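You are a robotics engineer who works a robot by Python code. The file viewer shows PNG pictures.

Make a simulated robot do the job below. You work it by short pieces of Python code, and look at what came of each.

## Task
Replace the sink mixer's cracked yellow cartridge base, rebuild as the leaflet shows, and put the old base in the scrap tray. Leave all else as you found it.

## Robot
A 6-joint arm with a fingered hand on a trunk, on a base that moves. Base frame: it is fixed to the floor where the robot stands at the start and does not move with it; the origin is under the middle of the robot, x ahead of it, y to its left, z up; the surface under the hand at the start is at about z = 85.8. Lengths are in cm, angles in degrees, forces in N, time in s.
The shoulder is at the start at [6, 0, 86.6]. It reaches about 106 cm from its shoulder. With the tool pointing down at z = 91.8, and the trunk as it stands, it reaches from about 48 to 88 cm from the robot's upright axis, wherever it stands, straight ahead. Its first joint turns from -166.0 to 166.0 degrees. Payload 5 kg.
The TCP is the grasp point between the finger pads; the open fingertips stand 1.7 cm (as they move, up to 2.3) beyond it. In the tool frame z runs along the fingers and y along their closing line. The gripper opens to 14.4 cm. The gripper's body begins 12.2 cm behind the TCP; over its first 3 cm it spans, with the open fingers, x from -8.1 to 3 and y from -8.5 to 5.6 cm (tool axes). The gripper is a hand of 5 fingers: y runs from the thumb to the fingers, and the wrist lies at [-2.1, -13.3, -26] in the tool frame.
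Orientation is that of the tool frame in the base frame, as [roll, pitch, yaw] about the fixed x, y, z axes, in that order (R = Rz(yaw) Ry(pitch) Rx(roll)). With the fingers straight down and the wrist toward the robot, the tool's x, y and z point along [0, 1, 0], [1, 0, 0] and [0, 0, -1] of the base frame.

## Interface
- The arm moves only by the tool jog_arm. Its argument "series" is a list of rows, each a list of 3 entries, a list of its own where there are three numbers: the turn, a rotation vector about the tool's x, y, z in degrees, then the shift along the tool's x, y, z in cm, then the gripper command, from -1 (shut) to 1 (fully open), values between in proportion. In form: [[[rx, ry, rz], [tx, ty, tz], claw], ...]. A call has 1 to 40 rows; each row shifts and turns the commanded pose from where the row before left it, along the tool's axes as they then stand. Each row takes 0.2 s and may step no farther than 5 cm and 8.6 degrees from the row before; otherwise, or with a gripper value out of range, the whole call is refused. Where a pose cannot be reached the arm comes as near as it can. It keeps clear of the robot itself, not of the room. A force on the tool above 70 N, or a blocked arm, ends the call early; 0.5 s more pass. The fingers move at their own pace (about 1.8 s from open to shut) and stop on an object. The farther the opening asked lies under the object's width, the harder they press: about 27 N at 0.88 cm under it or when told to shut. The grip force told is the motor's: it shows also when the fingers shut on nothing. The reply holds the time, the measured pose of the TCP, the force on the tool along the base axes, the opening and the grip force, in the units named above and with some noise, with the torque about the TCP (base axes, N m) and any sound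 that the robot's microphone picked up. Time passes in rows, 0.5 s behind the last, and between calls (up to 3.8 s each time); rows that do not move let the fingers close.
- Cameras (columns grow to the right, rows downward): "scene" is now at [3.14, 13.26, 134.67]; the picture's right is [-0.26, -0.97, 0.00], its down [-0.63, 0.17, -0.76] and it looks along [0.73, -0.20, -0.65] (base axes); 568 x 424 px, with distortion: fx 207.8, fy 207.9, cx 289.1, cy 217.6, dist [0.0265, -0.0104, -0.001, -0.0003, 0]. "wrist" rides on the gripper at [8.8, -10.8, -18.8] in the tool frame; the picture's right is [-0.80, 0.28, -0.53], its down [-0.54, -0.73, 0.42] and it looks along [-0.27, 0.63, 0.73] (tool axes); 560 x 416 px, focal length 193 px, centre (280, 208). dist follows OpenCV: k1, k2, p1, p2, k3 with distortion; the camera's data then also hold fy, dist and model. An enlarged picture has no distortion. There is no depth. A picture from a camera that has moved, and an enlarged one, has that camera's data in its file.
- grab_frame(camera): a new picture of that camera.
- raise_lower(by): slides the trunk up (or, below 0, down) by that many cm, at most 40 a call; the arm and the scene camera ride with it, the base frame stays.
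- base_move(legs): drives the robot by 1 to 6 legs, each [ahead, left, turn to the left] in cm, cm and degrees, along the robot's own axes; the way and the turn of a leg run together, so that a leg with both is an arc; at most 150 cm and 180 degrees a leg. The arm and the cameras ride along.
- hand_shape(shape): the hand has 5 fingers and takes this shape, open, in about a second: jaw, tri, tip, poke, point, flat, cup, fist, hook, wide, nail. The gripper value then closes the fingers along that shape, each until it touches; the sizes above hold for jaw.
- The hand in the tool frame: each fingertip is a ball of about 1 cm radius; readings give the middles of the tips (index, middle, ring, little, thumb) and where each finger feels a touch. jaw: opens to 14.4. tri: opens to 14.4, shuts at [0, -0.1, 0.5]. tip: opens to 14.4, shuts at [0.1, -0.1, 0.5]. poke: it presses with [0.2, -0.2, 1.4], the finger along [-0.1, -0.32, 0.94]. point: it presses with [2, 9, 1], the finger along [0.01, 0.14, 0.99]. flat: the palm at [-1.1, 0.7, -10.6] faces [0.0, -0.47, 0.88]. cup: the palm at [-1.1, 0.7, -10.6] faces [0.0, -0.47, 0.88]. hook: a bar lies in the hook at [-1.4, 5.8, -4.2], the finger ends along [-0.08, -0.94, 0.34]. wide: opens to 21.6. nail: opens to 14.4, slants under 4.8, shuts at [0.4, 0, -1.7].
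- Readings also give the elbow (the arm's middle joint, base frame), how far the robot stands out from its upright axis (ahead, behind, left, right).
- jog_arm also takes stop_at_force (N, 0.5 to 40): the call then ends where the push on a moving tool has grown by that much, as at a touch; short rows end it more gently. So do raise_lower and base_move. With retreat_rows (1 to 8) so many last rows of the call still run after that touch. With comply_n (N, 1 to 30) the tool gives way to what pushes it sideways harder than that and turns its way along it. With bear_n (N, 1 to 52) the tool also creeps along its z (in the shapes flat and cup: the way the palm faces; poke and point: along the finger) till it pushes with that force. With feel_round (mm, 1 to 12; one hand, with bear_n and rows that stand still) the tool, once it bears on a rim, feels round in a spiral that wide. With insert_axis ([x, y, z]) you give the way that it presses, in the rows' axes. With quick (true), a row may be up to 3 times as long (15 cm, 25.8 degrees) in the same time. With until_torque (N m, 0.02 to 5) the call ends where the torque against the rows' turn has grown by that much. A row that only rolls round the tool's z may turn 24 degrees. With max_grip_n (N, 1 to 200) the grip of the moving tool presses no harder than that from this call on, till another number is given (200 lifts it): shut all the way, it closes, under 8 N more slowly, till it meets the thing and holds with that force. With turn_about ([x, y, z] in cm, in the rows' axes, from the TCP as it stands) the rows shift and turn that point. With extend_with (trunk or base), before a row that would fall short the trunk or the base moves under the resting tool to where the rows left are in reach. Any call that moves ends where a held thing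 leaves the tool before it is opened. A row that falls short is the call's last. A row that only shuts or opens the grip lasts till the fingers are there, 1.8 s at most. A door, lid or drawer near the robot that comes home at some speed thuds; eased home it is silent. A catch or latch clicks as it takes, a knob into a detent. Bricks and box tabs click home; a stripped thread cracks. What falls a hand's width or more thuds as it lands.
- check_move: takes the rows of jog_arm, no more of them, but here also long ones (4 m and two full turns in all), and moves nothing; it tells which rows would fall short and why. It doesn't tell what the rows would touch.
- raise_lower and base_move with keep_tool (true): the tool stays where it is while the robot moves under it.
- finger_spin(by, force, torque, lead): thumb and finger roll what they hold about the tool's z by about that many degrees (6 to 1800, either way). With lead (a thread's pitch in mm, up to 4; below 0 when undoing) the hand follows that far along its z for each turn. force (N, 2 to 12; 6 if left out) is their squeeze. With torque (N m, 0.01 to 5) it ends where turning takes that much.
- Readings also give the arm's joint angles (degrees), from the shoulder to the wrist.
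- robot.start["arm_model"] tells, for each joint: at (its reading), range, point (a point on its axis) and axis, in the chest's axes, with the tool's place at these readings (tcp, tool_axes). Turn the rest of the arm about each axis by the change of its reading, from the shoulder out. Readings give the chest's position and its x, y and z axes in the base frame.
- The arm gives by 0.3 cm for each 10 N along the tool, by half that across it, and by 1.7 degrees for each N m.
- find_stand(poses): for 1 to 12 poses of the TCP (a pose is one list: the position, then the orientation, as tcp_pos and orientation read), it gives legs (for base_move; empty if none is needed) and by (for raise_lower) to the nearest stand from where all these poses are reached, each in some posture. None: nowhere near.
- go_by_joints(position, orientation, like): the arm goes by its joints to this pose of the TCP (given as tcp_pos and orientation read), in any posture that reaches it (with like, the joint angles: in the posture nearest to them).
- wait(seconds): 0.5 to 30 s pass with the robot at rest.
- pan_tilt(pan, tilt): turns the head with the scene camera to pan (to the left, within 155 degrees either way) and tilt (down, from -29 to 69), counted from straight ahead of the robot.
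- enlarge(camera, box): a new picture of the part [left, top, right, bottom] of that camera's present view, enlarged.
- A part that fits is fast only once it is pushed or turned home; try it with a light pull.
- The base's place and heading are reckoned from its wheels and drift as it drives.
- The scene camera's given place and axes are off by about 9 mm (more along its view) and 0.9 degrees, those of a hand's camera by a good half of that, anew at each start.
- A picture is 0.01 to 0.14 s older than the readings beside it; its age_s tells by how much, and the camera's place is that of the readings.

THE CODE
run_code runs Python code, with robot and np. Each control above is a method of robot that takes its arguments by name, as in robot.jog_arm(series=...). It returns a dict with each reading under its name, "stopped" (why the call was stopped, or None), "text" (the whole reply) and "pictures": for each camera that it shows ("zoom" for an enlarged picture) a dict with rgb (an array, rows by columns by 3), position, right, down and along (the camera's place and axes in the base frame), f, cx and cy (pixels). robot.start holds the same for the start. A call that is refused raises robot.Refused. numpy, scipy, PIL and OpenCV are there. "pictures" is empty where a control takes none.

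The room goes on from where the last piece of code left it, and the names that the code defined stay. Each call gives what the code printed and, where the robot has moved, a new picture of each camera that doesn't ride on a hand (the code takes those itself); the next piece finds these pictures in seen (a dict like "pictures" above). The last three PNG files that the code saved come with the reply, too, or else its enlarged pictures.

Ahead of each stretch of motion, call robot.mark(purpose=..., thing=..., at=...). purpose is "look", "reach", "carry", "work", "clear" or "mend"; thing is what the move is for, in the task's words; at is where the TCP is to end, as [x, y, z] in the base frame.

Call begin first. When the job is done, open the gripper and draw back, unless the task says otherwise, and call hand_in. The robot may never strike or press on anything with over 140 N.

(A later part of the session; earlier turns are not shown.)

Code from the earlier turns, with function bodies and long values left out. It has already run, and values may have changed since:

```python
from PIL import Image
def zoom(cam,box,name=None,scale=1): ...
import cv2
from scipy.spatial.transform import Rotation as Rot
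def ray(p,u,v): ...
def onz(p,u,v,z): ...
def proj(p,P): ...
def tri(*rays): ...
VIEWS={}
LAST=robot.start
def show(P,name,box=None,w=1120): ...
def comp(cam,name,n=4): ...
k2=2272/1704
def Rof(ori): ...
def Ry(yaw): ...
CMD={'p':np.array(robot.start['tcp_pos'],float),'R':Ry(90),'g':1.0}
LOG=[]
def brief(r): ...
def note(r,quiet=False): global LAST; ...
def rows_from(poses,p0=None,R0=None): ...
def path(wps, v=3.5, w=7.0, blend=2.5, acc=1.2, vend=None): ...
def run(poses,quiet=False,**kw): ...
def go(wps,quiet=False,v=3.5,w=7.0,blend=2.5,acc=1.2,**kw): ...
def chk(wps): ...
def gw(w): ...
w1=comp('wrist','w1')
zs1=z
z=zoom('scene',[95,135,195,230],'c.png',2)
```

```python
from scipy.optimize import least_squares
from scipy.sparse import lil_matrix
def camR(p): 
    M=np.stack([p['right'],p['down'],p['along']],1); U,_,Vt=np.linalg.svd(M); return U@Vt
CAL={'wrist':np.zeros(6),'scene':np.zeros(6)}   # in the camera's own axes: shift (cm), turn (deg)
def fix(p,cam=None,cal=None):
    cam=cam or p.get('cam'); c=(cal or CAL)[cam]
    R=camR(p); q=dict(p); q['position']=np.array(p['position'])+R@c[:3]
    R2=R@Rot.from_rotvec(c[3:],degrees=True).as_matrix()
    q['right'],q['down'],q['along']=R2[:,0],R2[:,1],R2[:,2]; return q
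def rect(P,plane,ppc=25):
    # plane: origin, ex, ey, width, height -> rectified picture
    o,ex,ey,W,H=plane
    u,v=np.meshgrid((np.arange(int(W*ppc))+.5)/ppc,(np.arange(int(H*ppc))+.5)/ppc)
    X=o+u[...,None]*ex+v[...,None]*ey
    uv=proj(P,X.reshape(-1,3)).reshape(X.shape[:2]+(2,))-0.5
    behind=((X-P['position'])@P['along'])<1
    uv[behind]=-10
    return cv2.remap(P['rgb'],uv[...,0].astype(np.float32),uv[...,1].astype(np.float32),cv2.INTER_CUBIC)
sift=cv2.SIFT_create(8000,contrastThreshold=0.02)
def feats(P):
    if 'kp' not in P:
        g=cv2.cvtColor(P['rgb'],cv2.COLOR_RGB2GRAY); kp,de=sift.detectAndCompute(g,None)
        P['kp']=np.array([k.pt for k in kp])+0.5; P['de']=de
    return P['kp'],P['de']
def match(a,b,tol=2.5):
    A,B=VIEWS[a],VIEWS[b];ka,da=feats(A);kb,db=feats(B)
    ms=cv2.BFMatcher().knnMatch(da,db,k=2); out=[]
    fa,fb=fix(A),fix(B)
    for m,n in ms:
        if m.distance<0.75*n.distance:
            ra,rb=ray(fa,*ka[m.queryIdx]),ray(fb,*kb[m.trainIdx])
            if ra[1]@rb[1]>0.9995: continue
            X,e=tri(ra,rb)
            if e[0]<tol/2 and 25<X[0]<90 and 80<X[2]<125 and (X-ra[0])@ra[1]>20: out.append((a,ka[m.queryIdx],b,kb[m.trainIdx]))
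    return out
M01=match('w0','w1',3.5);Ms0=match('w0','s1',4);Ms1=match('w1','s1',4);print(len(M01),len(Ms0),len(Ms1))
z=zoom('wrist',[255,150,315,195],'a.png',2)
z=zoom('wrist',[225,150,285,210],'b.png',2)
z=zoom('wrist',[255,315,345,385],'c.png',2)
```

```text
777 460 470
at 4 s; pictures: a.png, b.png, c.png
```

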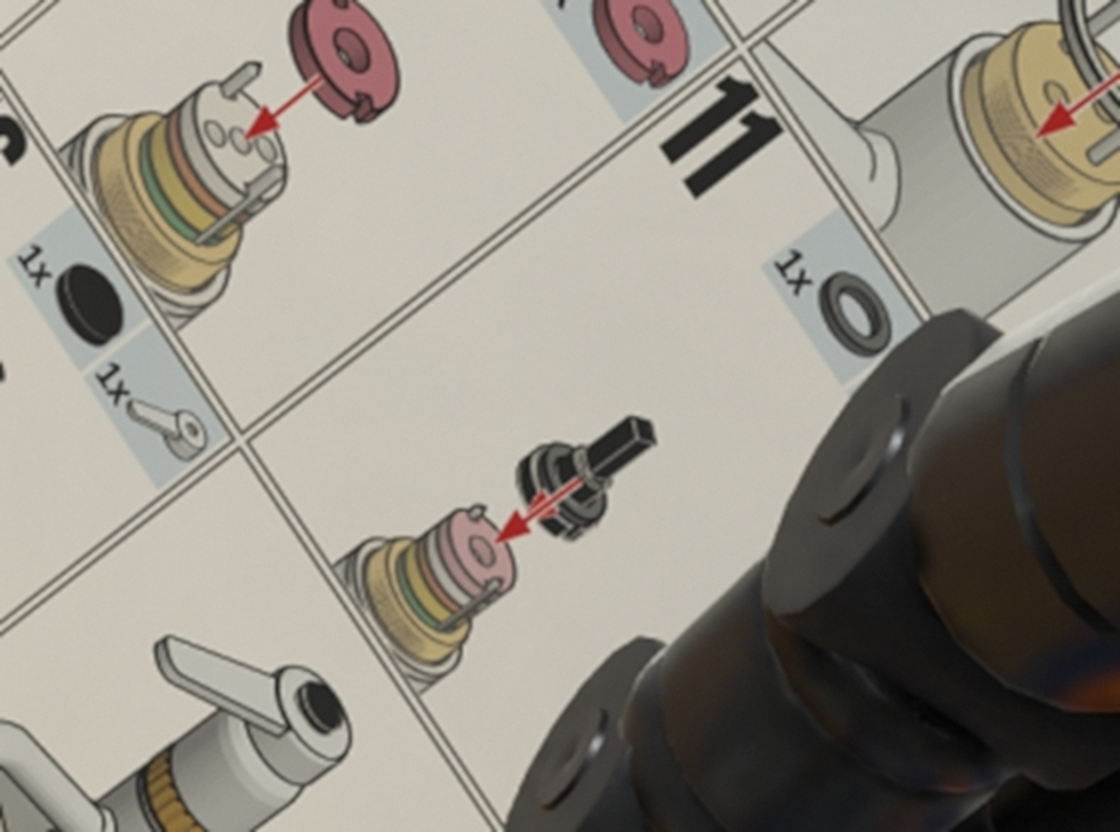

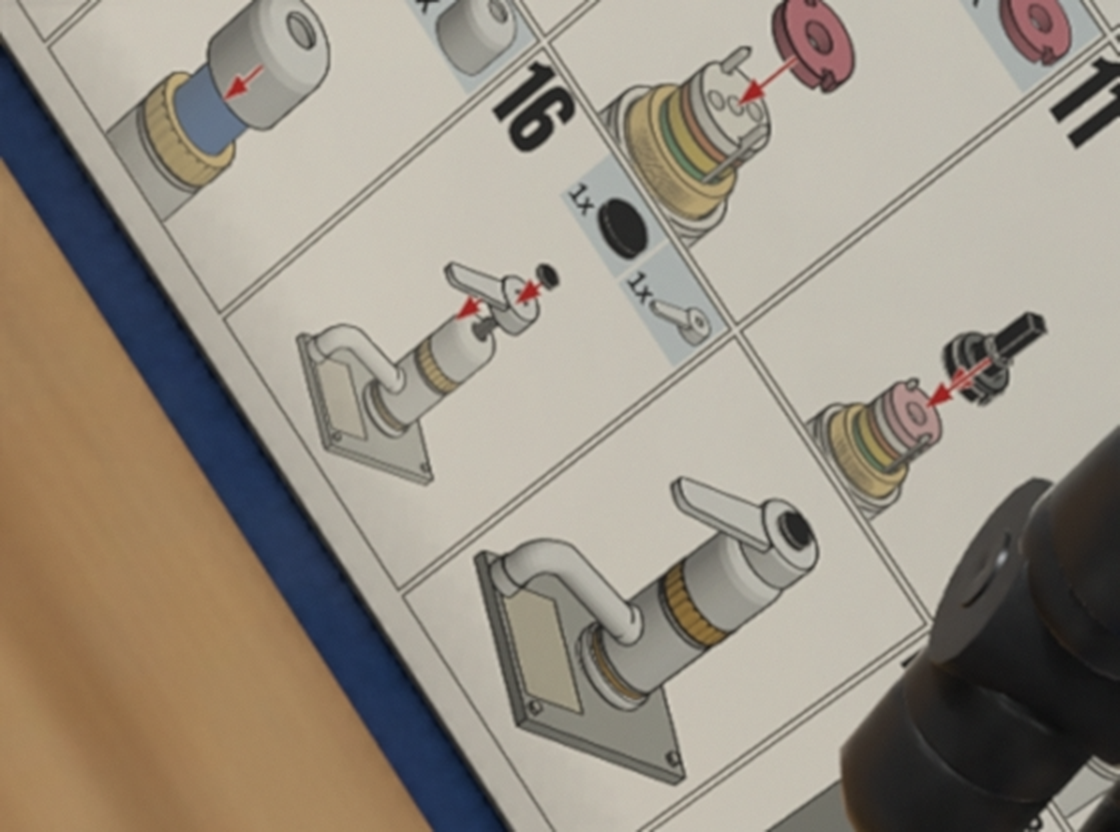

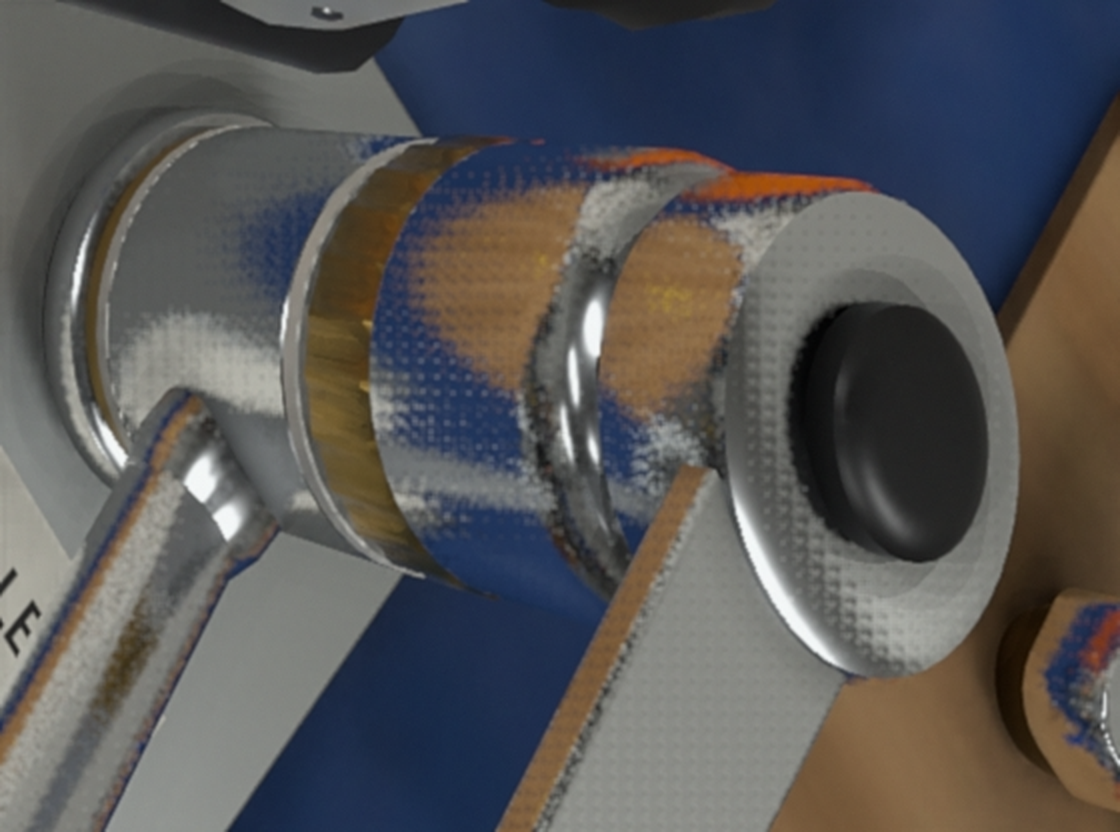

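```python
MATCH={('w0','w1'):M01,('w0','s1'):Ms0,('w1','s1'):Ms1}
DV={}   # small correction of each view's own pose
def viewfix(name,cal=None,dv=None):
    P=VIEWS[name];q=fix(P,cal=cal); d=(dv if dv is not None else DV).get(name)
    if d is not None:
        Rd=Rot.from_rotvec(d[3:],degrees=True)
        c=P['tcp'] if P['cam']=='wrist' else q['position']
        q['position']=c+Rd.apply(q['position']-c)+d[:3]
        for k_ in('right','down','along'): q[k_]=Rd.apply(q[k_])
    return q
def dirs(p,uv):
    d=p['along'][None]+((uv[:,0]-p['cx'])/p['f'])[:,None]*p['right']+((uv[:,1]-p['cy'])/p['f'])[:,None]*p['down']
    return d/np.linalg.norm(d,axis=1)[:,None]
def ba(extra=None,sp=0.05,sr=0.06,maxn=250,verbose=True):
    names=sorted({n for k_ in MATCH for n in k_}); rng=np.random.default_rng(0)
    D={}
    for k_,m in MATCH.items():
        if len(m)<8: continue
        idx=rng.permutation(len(m))[:maxn]
        D[k_]=(np.array([m[i][1] for i in idx]),np.array([m[i][3] for i in idx]))
    def unpack(x): return {'wrist':x[:6],'scene':x[6:12]},{n:x[12+6*i:18+6*i] for i,n in enumerate(names)}
    def epi(x):
        cal,dv=unpack(x);V={n:viewfix(n,cal,dv) for n in names};out={}
        for (a,b),(ua,ub) in D.items():
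            da,db=dirs(V[a],ua),dirs(V[b],ub);t=V[b]['position']-V[a]['position'];t/=np.linalg.norm(t)
            na=np.cross(t,da);nb=np.cross(t,db)
            out[(a,b)]=np.sum(na*db,1)/np.sqrt((na**2).sum(1)+(nb**2).sum(1))*800
        return out,V
    def res(x):
        e,V=epi(x);e=np.concatenate(list(e.values()))/0.5
        e=np.sign(e)*np.sqrt(np.log1p(e**2/4)*4)
        pr=[x[:3]/0.4,x[3:6]/0.45,x[6:9]/0.8,x[9:12]/0.8,x[12:]/np.tile([sp]*3+[sr]*3,len(names))]
        if extra: pr.append(extra(V,unpack(x)[0]))
        return np.concatenate([e]+pr)
    x0=np.r_[CAL['wrist'],CAL['scene'],np.concatenate([DV.get(n,np.zeros(6)) for n in names])]
    s=least_squares(res,x0,x_scale=0.1)
    cal,dv=unpack(s.x);CAL.update(cal);DV.update(dv)
    C=np.linalg.inv(s.jac.T@s.jac);sd=np.sqrt(np.diag(C))
    if verbose:
        print('wrist',cal['wrist'],'+-',sd[:6]);print('scene',cal['scene'],'+-',sd[6:12])
        print({k_:round(float(np.median(abs(v))),2) for k_,v in epi(s.x)[0].items()})
        for n in names: print(n,dv[n])
ba()
def V(n): return viewfix(n)
k=2240/1680
def refine_blob(P,u,v,r=10):
    return u,v
print('board FR screw',tri(ray(V('w0'),875*k,1172*k),ray(V('w1'),456*k,1101*k),ray(V('s0'),908*k2,818*k2)))
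print('board FL screw',tri(ray(V('w1'),44*k,357*k),ray(V('s0'),258*k2,996*k2)))
print('board BR screw',tri(ray(V('w1'),828*k,788*k),ray(V('s0'),821*k2,619*k2)))
print('plate FL',tri(ray(V('w0'),967*k,1044*k),ray(V('w1'),656*k,1068*k),ray(V('s0'),937*k2,734*k2)))
print('cap',tri(ray(V('w0'),1240*k,933*k),ray(V('w1'),987*k,1055*k),ray(fix(zs1,'scene'),581/2,87/2)))
```

```text
wrist [-0.12  0.08 -0.75 -0.43  0.04 -0.04] +- [0.29 0.28 0.33 0.2  0.18 0.27]
scene [ 0.16 -0.13  2.89  0.38  0.12  0.28] +- [0.39 0.41 0.46 0.17 0.25 0.26]
{('w0', 'w1'): 0.15, ('w0', 's1'): 0.12, ('w1', 's1'): 0.2}
s1 [ 0.01 -0.   -0.01  0.   -0.   -0.  ]
w0 [-0.01  0.   -0.06  0.    0.05  0.02]
w1 [-0.   -0.    0.07  0.02 -0.04 -0.02]
board FR screw (array([35.82,  0.61, 85.82]), [0.03829032596193857, 0.12725436814337976, 0.10991053961637853])
board FL screw (array([34.07, 49.79, 85.53]), [0.08254494398191026, 0.08254494398190852])
board BR screw (array([64.78,  2.07, 86.97]), [0.07290825285761734, 0.0729082528576166])
plate FL (array([44.4 , -5.31, 86.03]), [0.09145950885838497, 0.08698634973071487, 0.06550025604112744])
cap (array([ 53.56, -10.  , 104.28]), [0.03789881920845898, 0.04860761823389565, 0.018149661166584636])
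at 4 s; pictures: none, as the robot has not moved
```

```python
r=go([((53.7,-10.0,109.5),160,gw(7.5))])
w2=comp('wrist','w2'); show(w2,'a.png',w=1680)
s2=comp('scene','s2')
z=zoom('scene',[275,135,365,220],'b.png',2)
```

```text
clock: 6.2
tcp_pos: [53.67, -10.06, 109.48]
orientation: [-179.8, -0.1, 159.7]
ft_force: [0.0, 0.0, 0.1]
moment: [-0.04, 0.0, 0.0]
grip_width: 7.57
grip_force: 0.1
fingertips: [[1.28, 4.82, 0.54], [-1.4, 4.8, 0.54], [-3.63, -0.95, -7.84], [-5.19, -1.18, -8.84], [-0.03, -4.94, 0.45]]
joint angles: [27.3, 14.1, 0.0, 58.9, -13.4, 137.5, -137.3]
joints allow a turn about the tool's z of: [180.0, -10.0]
meas-cmd [-0.03 -0.06 -0.02] [0.2 0.1 0.3] stopped: None
at 6 s; pictures: scene, a.png, b.png
```

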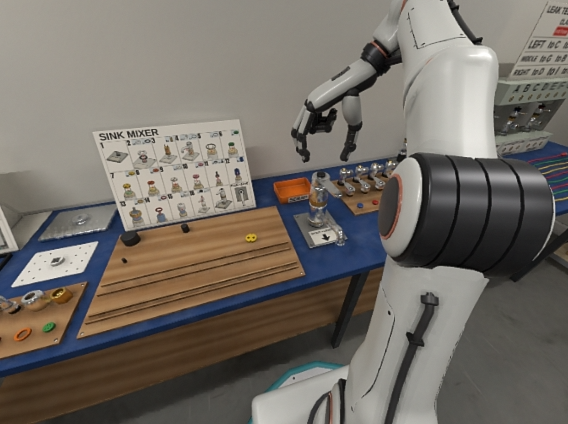

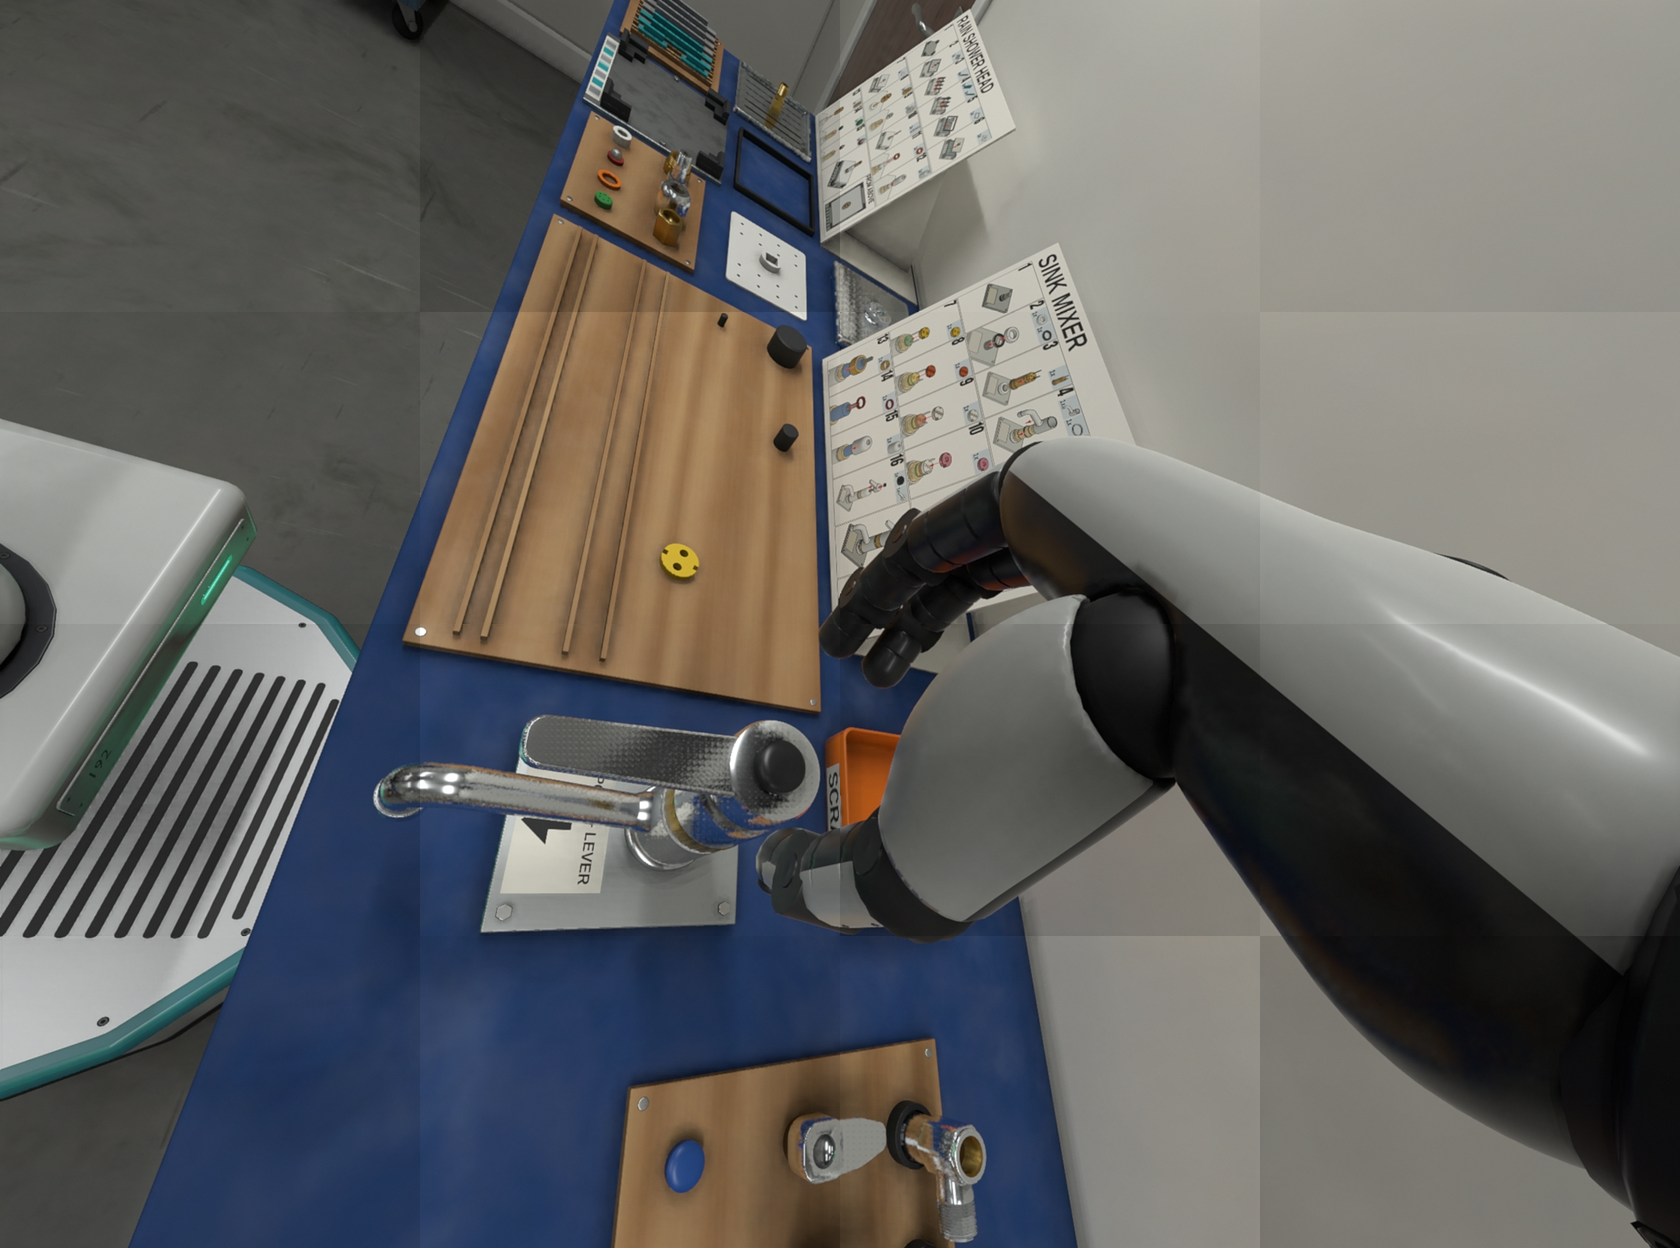

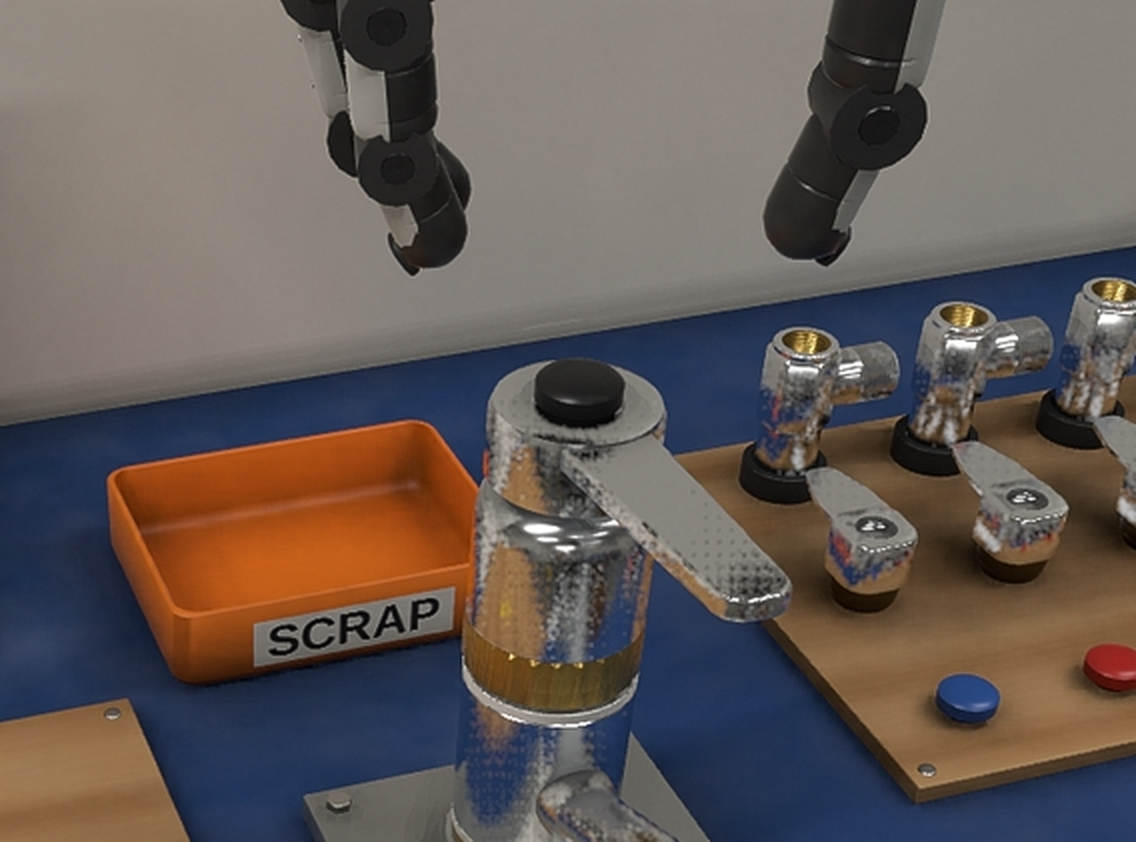

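```python
zs2=z
for a,b in [('w0','w2'),('w1','w2'),('w2','s2'),('w1','s2'),('w0','s2')]:
    MATCH[(a,b)]=match(a,b,2.5); print(a,b,len(MATCH[(a,b)]))
def crops(items,name,R=40,sc=4):
    # items: (view, 3D point) -> crops around the projection
    tiles=[]
    for n,X in items:
        P=V(n);u,v=proj(P,X)[0]
        M=np.array([[sc,0,R*sc-0.5-sc*(u-0.5)],[0,sc,R*sc-0.5-sc*(v-0.5)]])
        t=cv2.warpAffine(P['rgb'],M,(2*R*sc,2*R*sc),flags=cv2.INTER_CUBIC)
        cv2.drawMarker(t,(R*sc,R*sc),(255,0,0),cv2.MARKER_CROSS,10,1)
        cv2.putText(t,'%s %.1f %.1f'%(n,u,v),(3,14),0,0.45,(0,255,0),1); tiles.append(t)
    return tiles
def sheet(tiles,name,cols=4):
    while len(tiles)%cols: tiles.append(np.zeros_like(tiles[0]))
    Image.fromarray(np.vstack([np.hstack(tiles[i:i+cols]) for i in range(0,len(tiles),cols)])).save(name)
ba()
TIE={'FR':{'w0':(875*k,1172*k),'w1':(456*k,1101*k),'w2':(420*k,632*k),'s2':(908*k2,818*k2)},
'FL':{'w1':(44*k,357*k),'w2':(560*k,222*k),'s2':(258*k2,996*k2)},
'BR':{'w1':(828*k,788*k),'w2':(812*k,702*k),'s2':(821*k2,619*k2)},
'pFL':{'w0':(967*k,1044*k),'w1':(656*k,1068*k),'s2':(937*k2,734*k2)}}
items=[]
for t,o in TIE.items():
    X,e=tri(*[ray(V(n),*uv) for n,uv in o.items()]);print(t,X,np.round(e,2))
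    items+=[(n,X) for n in ('w0','w1','w2','s2')]
sheet(crops(items,'',R=30,sc=5),'a.png')
```

```text
w0 w2 125
w1 w2 280
w2 s2 67
w1 s2 442
w0 s2 465
wrist [ 0.02 -0.07 -0.55 -0.41 -0.12 -0.25] +- [0.28 0.24 0.31 0.16 0.13 0.21]
scene [ 0.21 -0.46  3.22  0.28 -0.06  0.05] +- [0.34 0.38 0.41 0.1  0.21 0.2 ]
{('w0', 'w1'): 0.17, ('w0', 's1'): 0.12, ('w1', 's1'): 0.2, ('w0', 'w2'): 0.52, ('w1', 'w2'): 0.32, ('w2', 's2'): 0.37, ('w1', 's2'): 0.15, ('w0', 's2'): 0.13}
s1 [-0.01  0.    0.    0.    0.   -0.01]
s2 [ 0.02 -0.   -0.01 -0.   -0.    0.01]
w0 [-0.03  0.03 -0.08 -0.    0.06  0.07]
w1 [ 0.05 -0.04  0.06  0.05 -0.03 -0.02]
w2 [-0.03  0.02  0.03 -0.01 -0.02 -0.04]
FR [36.11  0.63 86.03] [0.06 0.14 0.04 0.19]
FL [34.2  49.58 85.59] [0.15 0.07 0.09]
BR [65.63  1.95 86.27] [0.14 0.19 0.25]
pFL [44.71 -5.28 86.13] [0.08 0.12 0.08]
at 6 s; pictures: a.png
```

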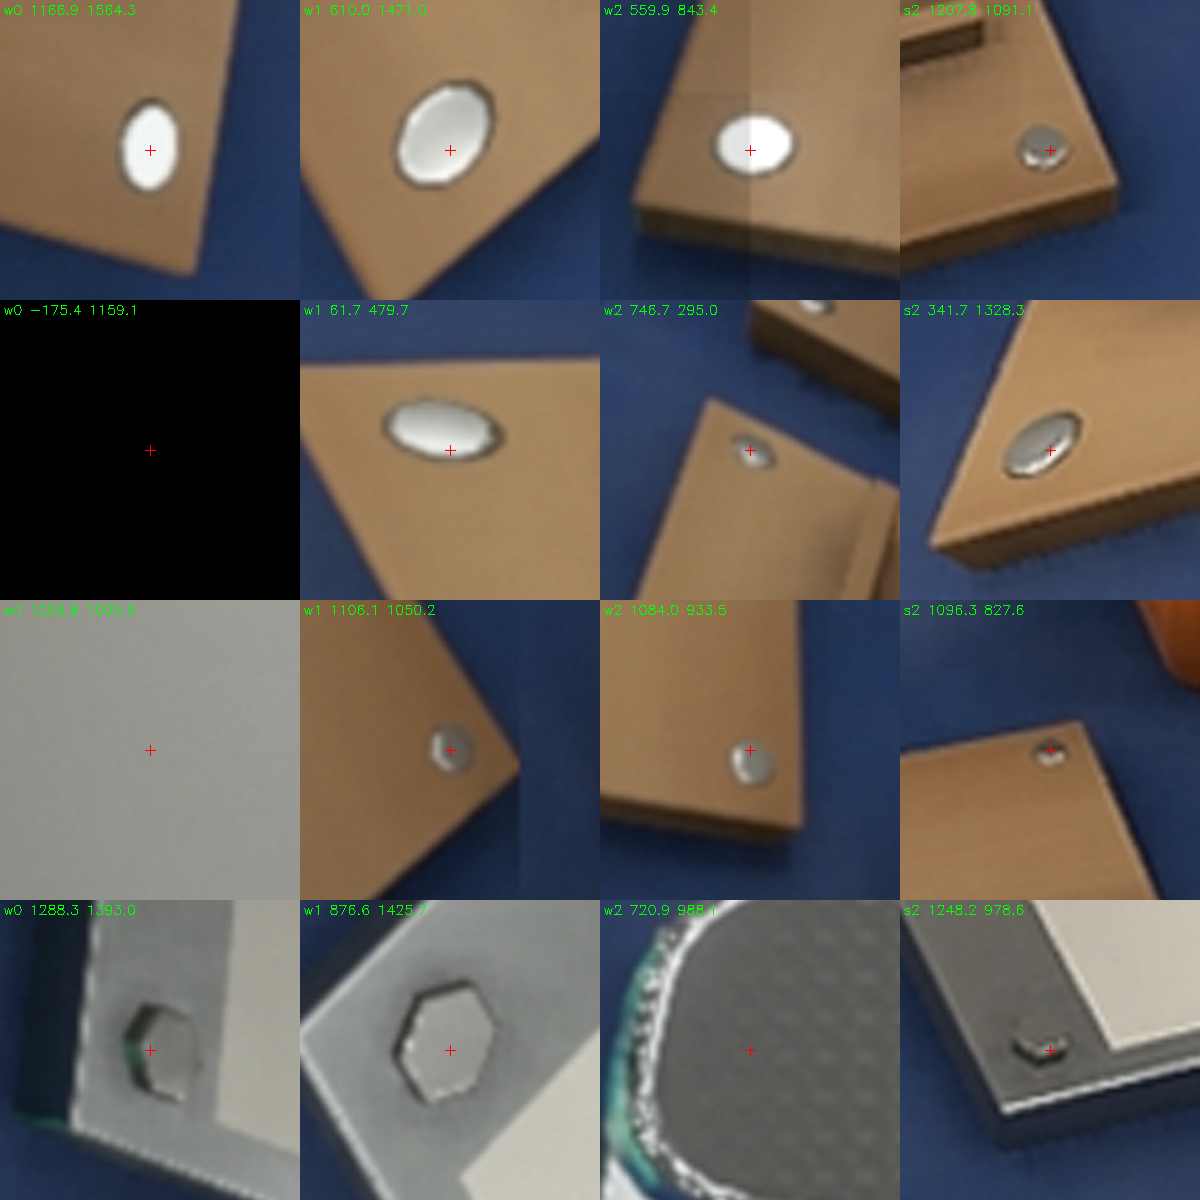

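```python
TIE={'FR':{'w0':(1166.7,1563.5),'w1':(609.0,1467.8),'w2':(560.9,842.2),'s2':(1206.2,1090.7)},
'FL':{'w1':(60.3,475.7),'w2':(747.5,295.4),'s2':(340.3,1327.3)},
'BR':{'w1':(1106.3,1050.0),'w2':(1084.4,935.9),'s2':(1096.3,828.0)}}
CAL={'wrist':np.r_[CAL['wrist'][:6],0],'scene':np.r_[CAL['scene'][:6],0]}
def fix(p,cam=None,cal=None):
    cam=cam or p.get('cam'); c=(cal or CAL)[cam]
    R=camR(p); q=dict(p); q['position']=np.array(p['position'])+R@c[:3]
    R2=R@Rot.from_rotvec(c[3:6],degrees=True).as_matrix()
    q['right'],q['down'],q['along']=R2[:,0],R2[:,1],R2[:,2]; q['f']=p['f']*(1+c[6]/100)
    if 'fy' in q: q['fy']=p['fy']*(1+c[6]/100)
    return q
def tips(r=None):
    r=r or LAST; return np.array(r['tcp_pos'])+Rof(r['orientation']).apply(np.array(r['fingertips']))
T2=tips()
KNOWN=[('s2',zs2,(803/2,220/2),T2[4],0.12),('s2',zs2,(432/2,233/2),T2[0],0.12)]
def tocomp(z,P,u,v): return (P['cx']+(u-z['cx'])*P['f']/z['f'],P['cy']+(v-z['cy'])*P['f']/z['f'])
def extra(Vv,cal):
    out=[];zs_=[]
    for t,o in TIE.items():
        rs=[ray(Vv[n],*uv) for n,uv in o.items()];X,e=tri(*rs)
        for (n,uv) in o.items(): out+=list((proj(Vv[n],X)[0]-uv)/0.6)
        if t in('FR','FL','BR'): zs_.append(X[2])
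    out+=list((np.array(zs_)-np.mean(zs_))/0.03);out.append((np.mean(zs_)-85.85)/0.2)
    for n,z,uv,X,s in KNOWN:
        o,d=ray(Vv[n],*tocomp(z,VIEWS[n],*uv)); out+=list(np.cross(X-o,d)/s)
    return np.array(out)
def ba(extra=extra,sp=0.05,sr=0.08,sf=1.0,maxn=120,verbose=True):
    names=sorted({n for k_ in MATCH for n in k_}); rng=np.random.default_rng(0)
    D={}
    for k_,m in MATCH.items():
        if len(m)<8: continue
        idx=rng.permutation(len(m))[:maxn]
        D[k_]=(np.array([m[i][1] for i in idx]),np.array([m[i][3] for i in idx]))
    def unpack(x): return {'wrist':x[:7],'scene':x[7:14]},{n:x[14+6*i:20+6*i] for i,n in enumerate(names)}
    def epi(x):
        cal,dv=unpack(x);Vv={n:viewfix(n,cal,dv) for n in names};out={}
        for (a,b),(ua,ub) in D.items():
            da,db=dirs(Vv[a],ua),dirs(Vv[b],ub);t=Vv[b]['position']-Vv[a]['position'];t/=np.linalg.norm(t)
            na=np.cross(t,da);nb=np.cross(t,db)
            out[(a,b)]=np.sum(na*db,1)/np.sqrt((na**2).sum(1)+(nb**2).sum(1))*800
        return out,Vv
    def res(x):
        e,Vv=epi(x);e=np.concatenate(list(e.values()))/0.5
        e=np.sign(e)*np.sqrt(np.log1p(e**2/4)*4)
        pr=[x[:3]/0.4,x[3:6]/0.45,[x[6]/sf],x[7:10]/[0.7,0.7,1.5],x[10:13]/0.8,[x[13]/sf],x[14:]/np.tile([sp]*3+[sr]*3,len(names))]
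        if extra: pr.append(extra(Vv,unpack(x)[0]))
        return np.concatenate([e]+pr)
    x0=np.r_[CAL['wrist'],CAL['scene'],np.concatenate([DV.get(n,np.zeros(6)) for n in names])]
    s=least_squares(res,x0,x_scale=0.1)
    cal,dv=unpack(s.x);CAL.update(cal);DV.update(dv)
    C=np.linalg.inv(s.jac.T@s.jac);sd=np.sqrt(np.diag(C))
    if verbose:
        print('cost',s.cost)
        print('wrist',cal['wrist'],'+-',sd[:7]);print('scene',cal['scene'],'+-',sd[7:14])
        print({k_:round(float(np.median(abs(v))),2) for k_,v in epi(s.x)[0].items()})
        for n in names: print(n,dv[n])
        if extra: print(extra(epi(s.x)[1],cal))
ba(sf=0.01);ba(sf=1.5)
for t,o in TIE.items(): print(t,tri(*[ray(V(n),*uv) for n,uv in o.items()]))
```

```text
cost 1289.8190481938889
wrist [ 0.03  0.12 -0.11 -0.23 -0.19  0.08 -0.  ] +- [0.12 0.16 0.17 0.14 0.12 0.18 0.01]
scene [ 0.14 -0.39  3.83  0.23 -0.14  0.4   0.  ] +- [0.27 0.13 0.28 0.09 0.2  0.17 0.01]
{('w0', 'w1'): 0.16, ('w0', 's1'): 0.15, ('w1', 's1'): 0.19, ('w0', 'w2'): 0.51, ('w1', 'w2'): 0.3, ('w2', 's2'): 0.39, ('w1', 's2'): 0.13, ('w0', 's2'): 0.14}
s1 [-0.01 -0.   -0.    0.01 -0.    0.  ]
s2 [ 0.01  0.   -0.   -0.   -0.   -0.  ]
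w0 [-0.01  0.04 -0.02  0.01  0.13  0.03]
w1 [ 0.01 -0.05  0.04  0.03 -0.06 -0.02]
w2 [-0.    0.03 -0.02  0.06 -0.02 -0.01]
[-0.37  0.45 -0.03  0.27  0.94 -0.27  0.41  0.02  0.08  1.27  0.19 -0.01 -1.02 -0.14  0.25 -0.05  0.26 -0.37  0.25  0.34  0.11 -0.62  0.5   0.27
  0.19  0.12  0.24 -0.35  0.08 -0.77]
cost 1288.3359574533883
wrist [ 0.05  0.14 -0.14 -0.2  -0.21  0.1   0.1 ] +- [0.12 0.17 0.19 0.14 0.12 0.19 0.19]
scene [ 0.16 -0.38  3.58  0.24 -0.18  0.42  0.46] +- [0.27 0.13 0.32 0.1  0.2  0.17 0.25]
{('w0', 'w1'): 0.16, ('w0', 's1'): 0.15, ('w1', 's1'): 0.2, ('w0', 'w2'): 0.5, ('w1', 'w2'): 0.31, ('w2', 's2'): 0.4, ('w1', 's2'): 0.15, ('w0', 's2'): 0.14}
s1 [-0.    0.   -0.    0.01  0.   -0.  ]
s2 [ 0. -0. -0. -0. -0. -0.]
w0 [-0.01  0.04 -0.01 -0.    0.15  0.02]
w1 [ 0.01 -0.05  0.04  0.03 -0.04 -0.02]
w2 [-0.    0.03 -0.03  0.08 -0.02  0.  ]
[-0.35  0.51  0.04 -0.04  0.89 -0.28  0.51  0.02 -0.05  0.72  0.09  0.06 -0.65 -0.15  0.33 -0.06  0.26 -0.42  0.27  0.38  0.1  -0.79  0.69  0.29
  0.21  0.15  0.25 -0.34  0.07 -0.75]
FR (array([36.34,  0.95, 85.91]), [0.014488464543881084, 0.0009781089491774323, 0.02278730542247804, 0.019919540600031527])
FL (array([34.53, 49.52, 85.88]), [0.01870277102465482, 0.004038020558689491, 0.01769440559302596])
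BR (array([65.8 ,  2.05, 85.93]), [0.012794230170806007, 0.01960884194249609, 0.025552647002717675])
at 6 s; pictures: none, as the robot has not moved
```

```python
ba(sf=0.01,verbose=False)
def circ(c,r,n=90):
    a=np.linspace(0,2*np.pi,n); return np.c_[c[0]+r*np.cos(a),c[1]+r*np.sin(a),np.full(n,c[2])]
def overlay(P,curves,name=None,box=None,w=1100,pts=()):
    im=P['rgb']; 
    if box is None: box=(0,0,im.shape[1],im.shape[0])
    s=w/(box[2]-box[0]); h=int((box[3]-box[1])*s)
    M=np.array([[s,0,s*(0.5-box[0])-0.5],[0,s,s*(0.5-box[1])-0.5]])
    t=cv2.warpAffine(im,M,(w,h),flags=cv2.INTER_CUBIC)
    cols=[(255,0,0),(0,255,0),(0,255,255),(255,0,255),(255,255,0),(255,255,255)]
    for i,C in enumerate(curves):
        uv=(proj(P,C)-box[:2])*s-0.5
        for q in uv: cv2.circle(t,(int(q[0]*16),int(q[1]*16)),16,cols[i%6],-1,cv2.LINE_AA,4)
    for X in pts:
        q=(proj(P,X)[0]-box[:2])*s-0.5; cv2.drawMarker(t,(int(round(q[0])),int(round(q[1]))),(255,0,0),cv2.MARKER_CROSS,12,1)
    if name: Image.fromarray(t).save(name)
    return t
def around(P,X,half):
    u,v=proj(P,X)[0]; d=(np.array(X)-P['position'])@P['along']; h=half*P['f']/d
    return np.array([u-h,v-h,u+h,v+h])
X,e=tri(ray(V('w0'),1240*k,933*k),ray(V('w1'),987*k,1055*k),ray(V('w2'),784*k,765*k),ray(V('s2'),*tocomp(zs2,s2,580/2,381/2)));print(X,e)
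AX=X[:2].copy()
cs=[circ([*AX,X[2]],1.0),circ([*AX,X[2]-0.65],2.05),circ([*AX,X[2]-2.7],2.05)]
Image.fromarray(np.vstack([np.hstack([overlay(V(n),cs,box=around(V(n),[*AX,102],5),w=700) for n in ns]) for ns in (('w0','w1'),('w2','s2'))])).save('a.png')
```

```text
[ 53.98  -9.74 103.98] [0.03684680721553022, 0.08829882724127468, 0.07495720285446877, 0.04119570460747745]
at 6 s; pictures: a.png
```

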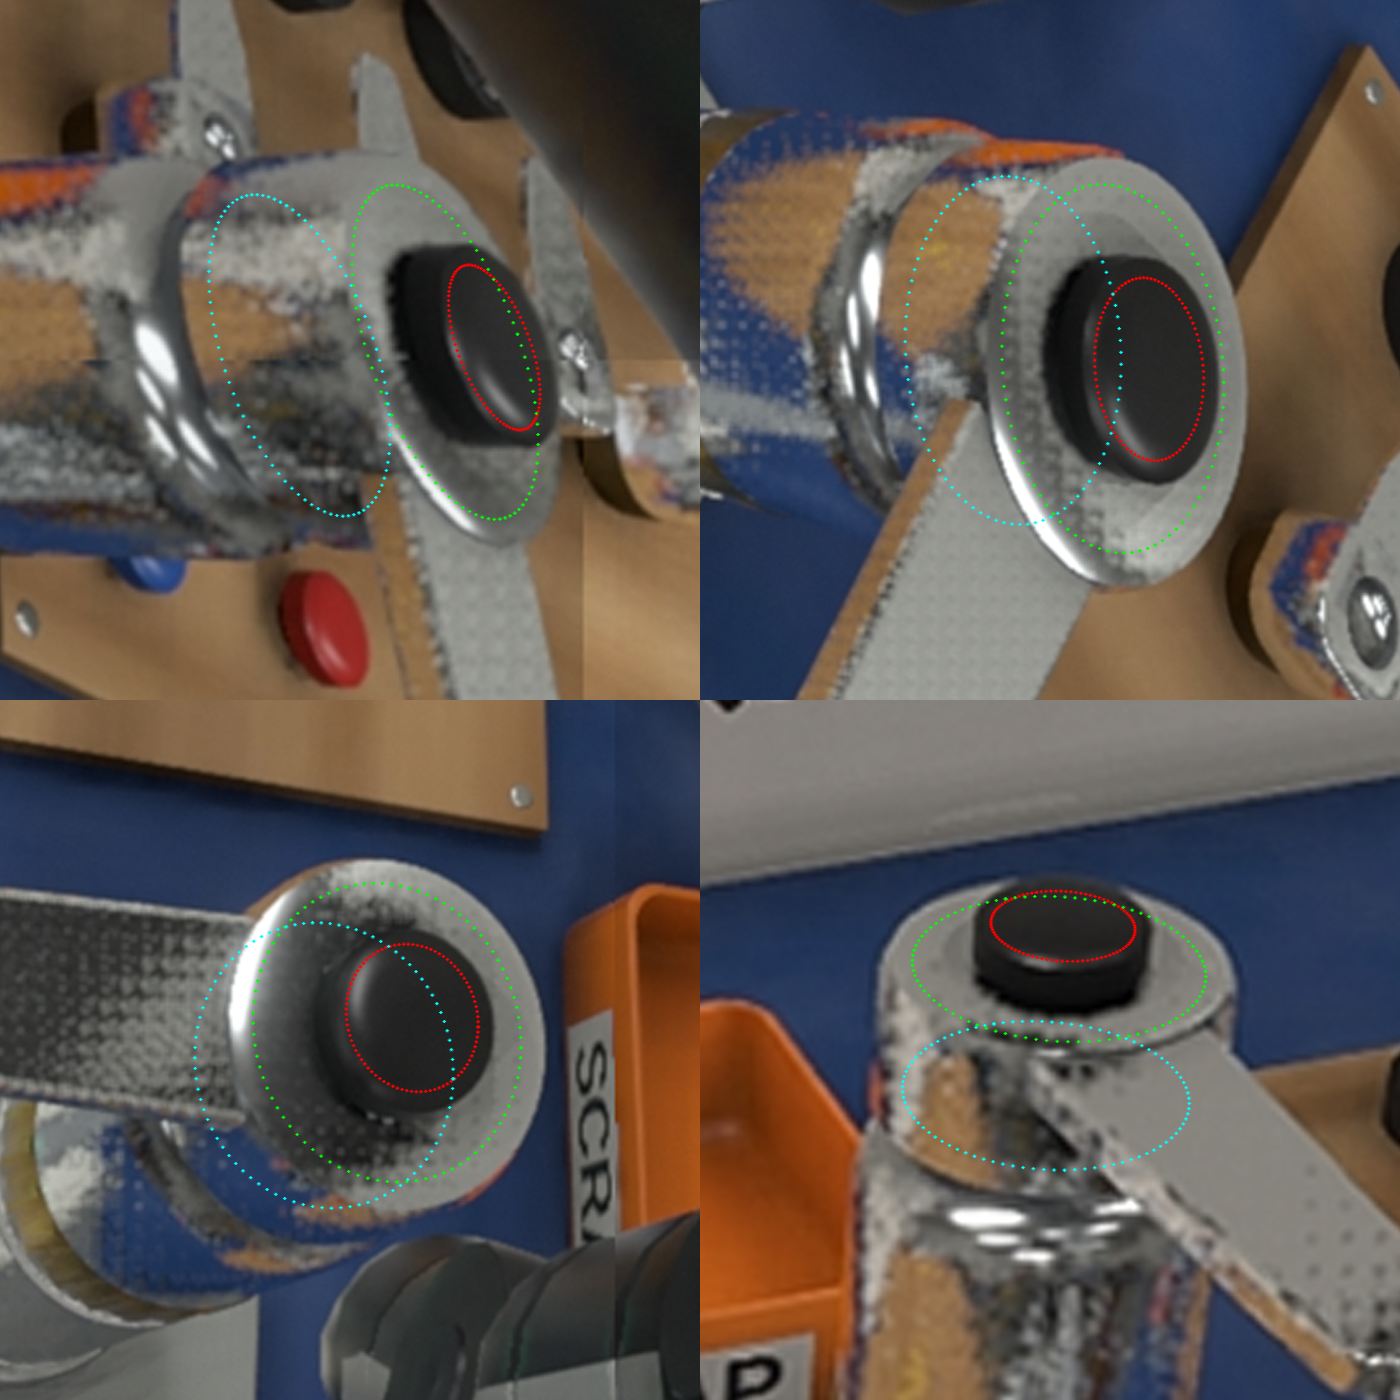

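```python
def oncyl(P,u,v,r,ax=None,far=False):
    ax=AX if ax is None else ax
    o,d=ray(P,u,v);oo=o[:2]-ax;a=d[:2]@d[:2];b=oo@d[:2];c=oo@oo-r*r
    D=max(b*b-a*c,0);t=(-b+(1 if far else -1)*np.sqrt(D))/a;return o+t*d
cs=[circ([*AX,103.1],2.45),circ([*AX,101.2],2.45),circ([*AX,96.3],2.7),circ([*AX,94.7],2.7),circ([*AX,87.9],2.7)]
Image.fromarray(np.vstack([np.hstack([overlay(V(n),cs,box=around(V(n),[*AX,97],9),w=800) for n in ns]) for ns in (('w0','w1'),('w2','s2'))])).save('a.png')
```

```text
Traceback (most recent call last):
  File "code18", line 7, in <module>
    Image.fromarray(np.vstack([np.hstack([overlay(V(n),cs,box=around(V(n),[*AX,97],9),w=800) for n in ns]) for ns in (('w0','w1'),('w2','s2'))])).save('a.png')
                               ~~~~~~~~~^^^^^^^^^^^^^^^^^^^^^^^^^^^^^^^^^^^^^^^^^^^^^^^^^^^^^^^^^^^^^^^^^^
ValueError: all the input array dimensions except for the concatenation axis must match exactly, but along dimension 0, the array at index 0 has size 800 and the array at index 1 has size 799
at 6 s; pictures: none, as the robot has not moved
```

```python
def overlay(P,curves,name=None,box=None,w=1100,pts=()):
    im=P['rgb']; 
    if box is None: box=(0,0,im.shape[1],im.shape[0])
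    box=np.array(box,float)
    s=w/(box[2]-box[0]); h=int(round((box[3]-box[1])*s))
    M=np.array([[s,0,s*(0.5-box[0])-0.5],[0,s,s*(0.5-box[1])-0.5]])
    t=cv2.warpAffine(im,M,(w,h),flags=cv2.INTER_CUBIC)
    cols=[(255,0,0),(0,255,0),(0,255,255),(255,0,255),(255,255,0),(255,255,255)]
    for i,C in enumerate(curves):
        uv=(proj(P,C)-box[:2])*s-0.5
        for q in uv:
            if abs(q).max()<5000: cv2.circle(t,(int(q[0]*16),int(q[1]*16)),16,cols[i%6],-1,cv2.LINE_AA,4)
    for X in pts:
        q=(proj(P,X)[0]-box[:2])*s-0.5; cv2.drawMarker(t,(int(round(q[0])),int(round(q[1]))),(255,0,0),cv2.MARKER_CROSS,12,1)
    if name: Image.fromarray(t).save(name)
    return t
Image.fromarray(np.vstack([np.hstack([overlay(V(n),cs,box=around(V(n),[*AX,97],9),w=800) for n in ns]) for ns in (('w0','w1'),('w2','s2'))])).save('a.png')
```

```text
at 6 s; pictures: a.png
```

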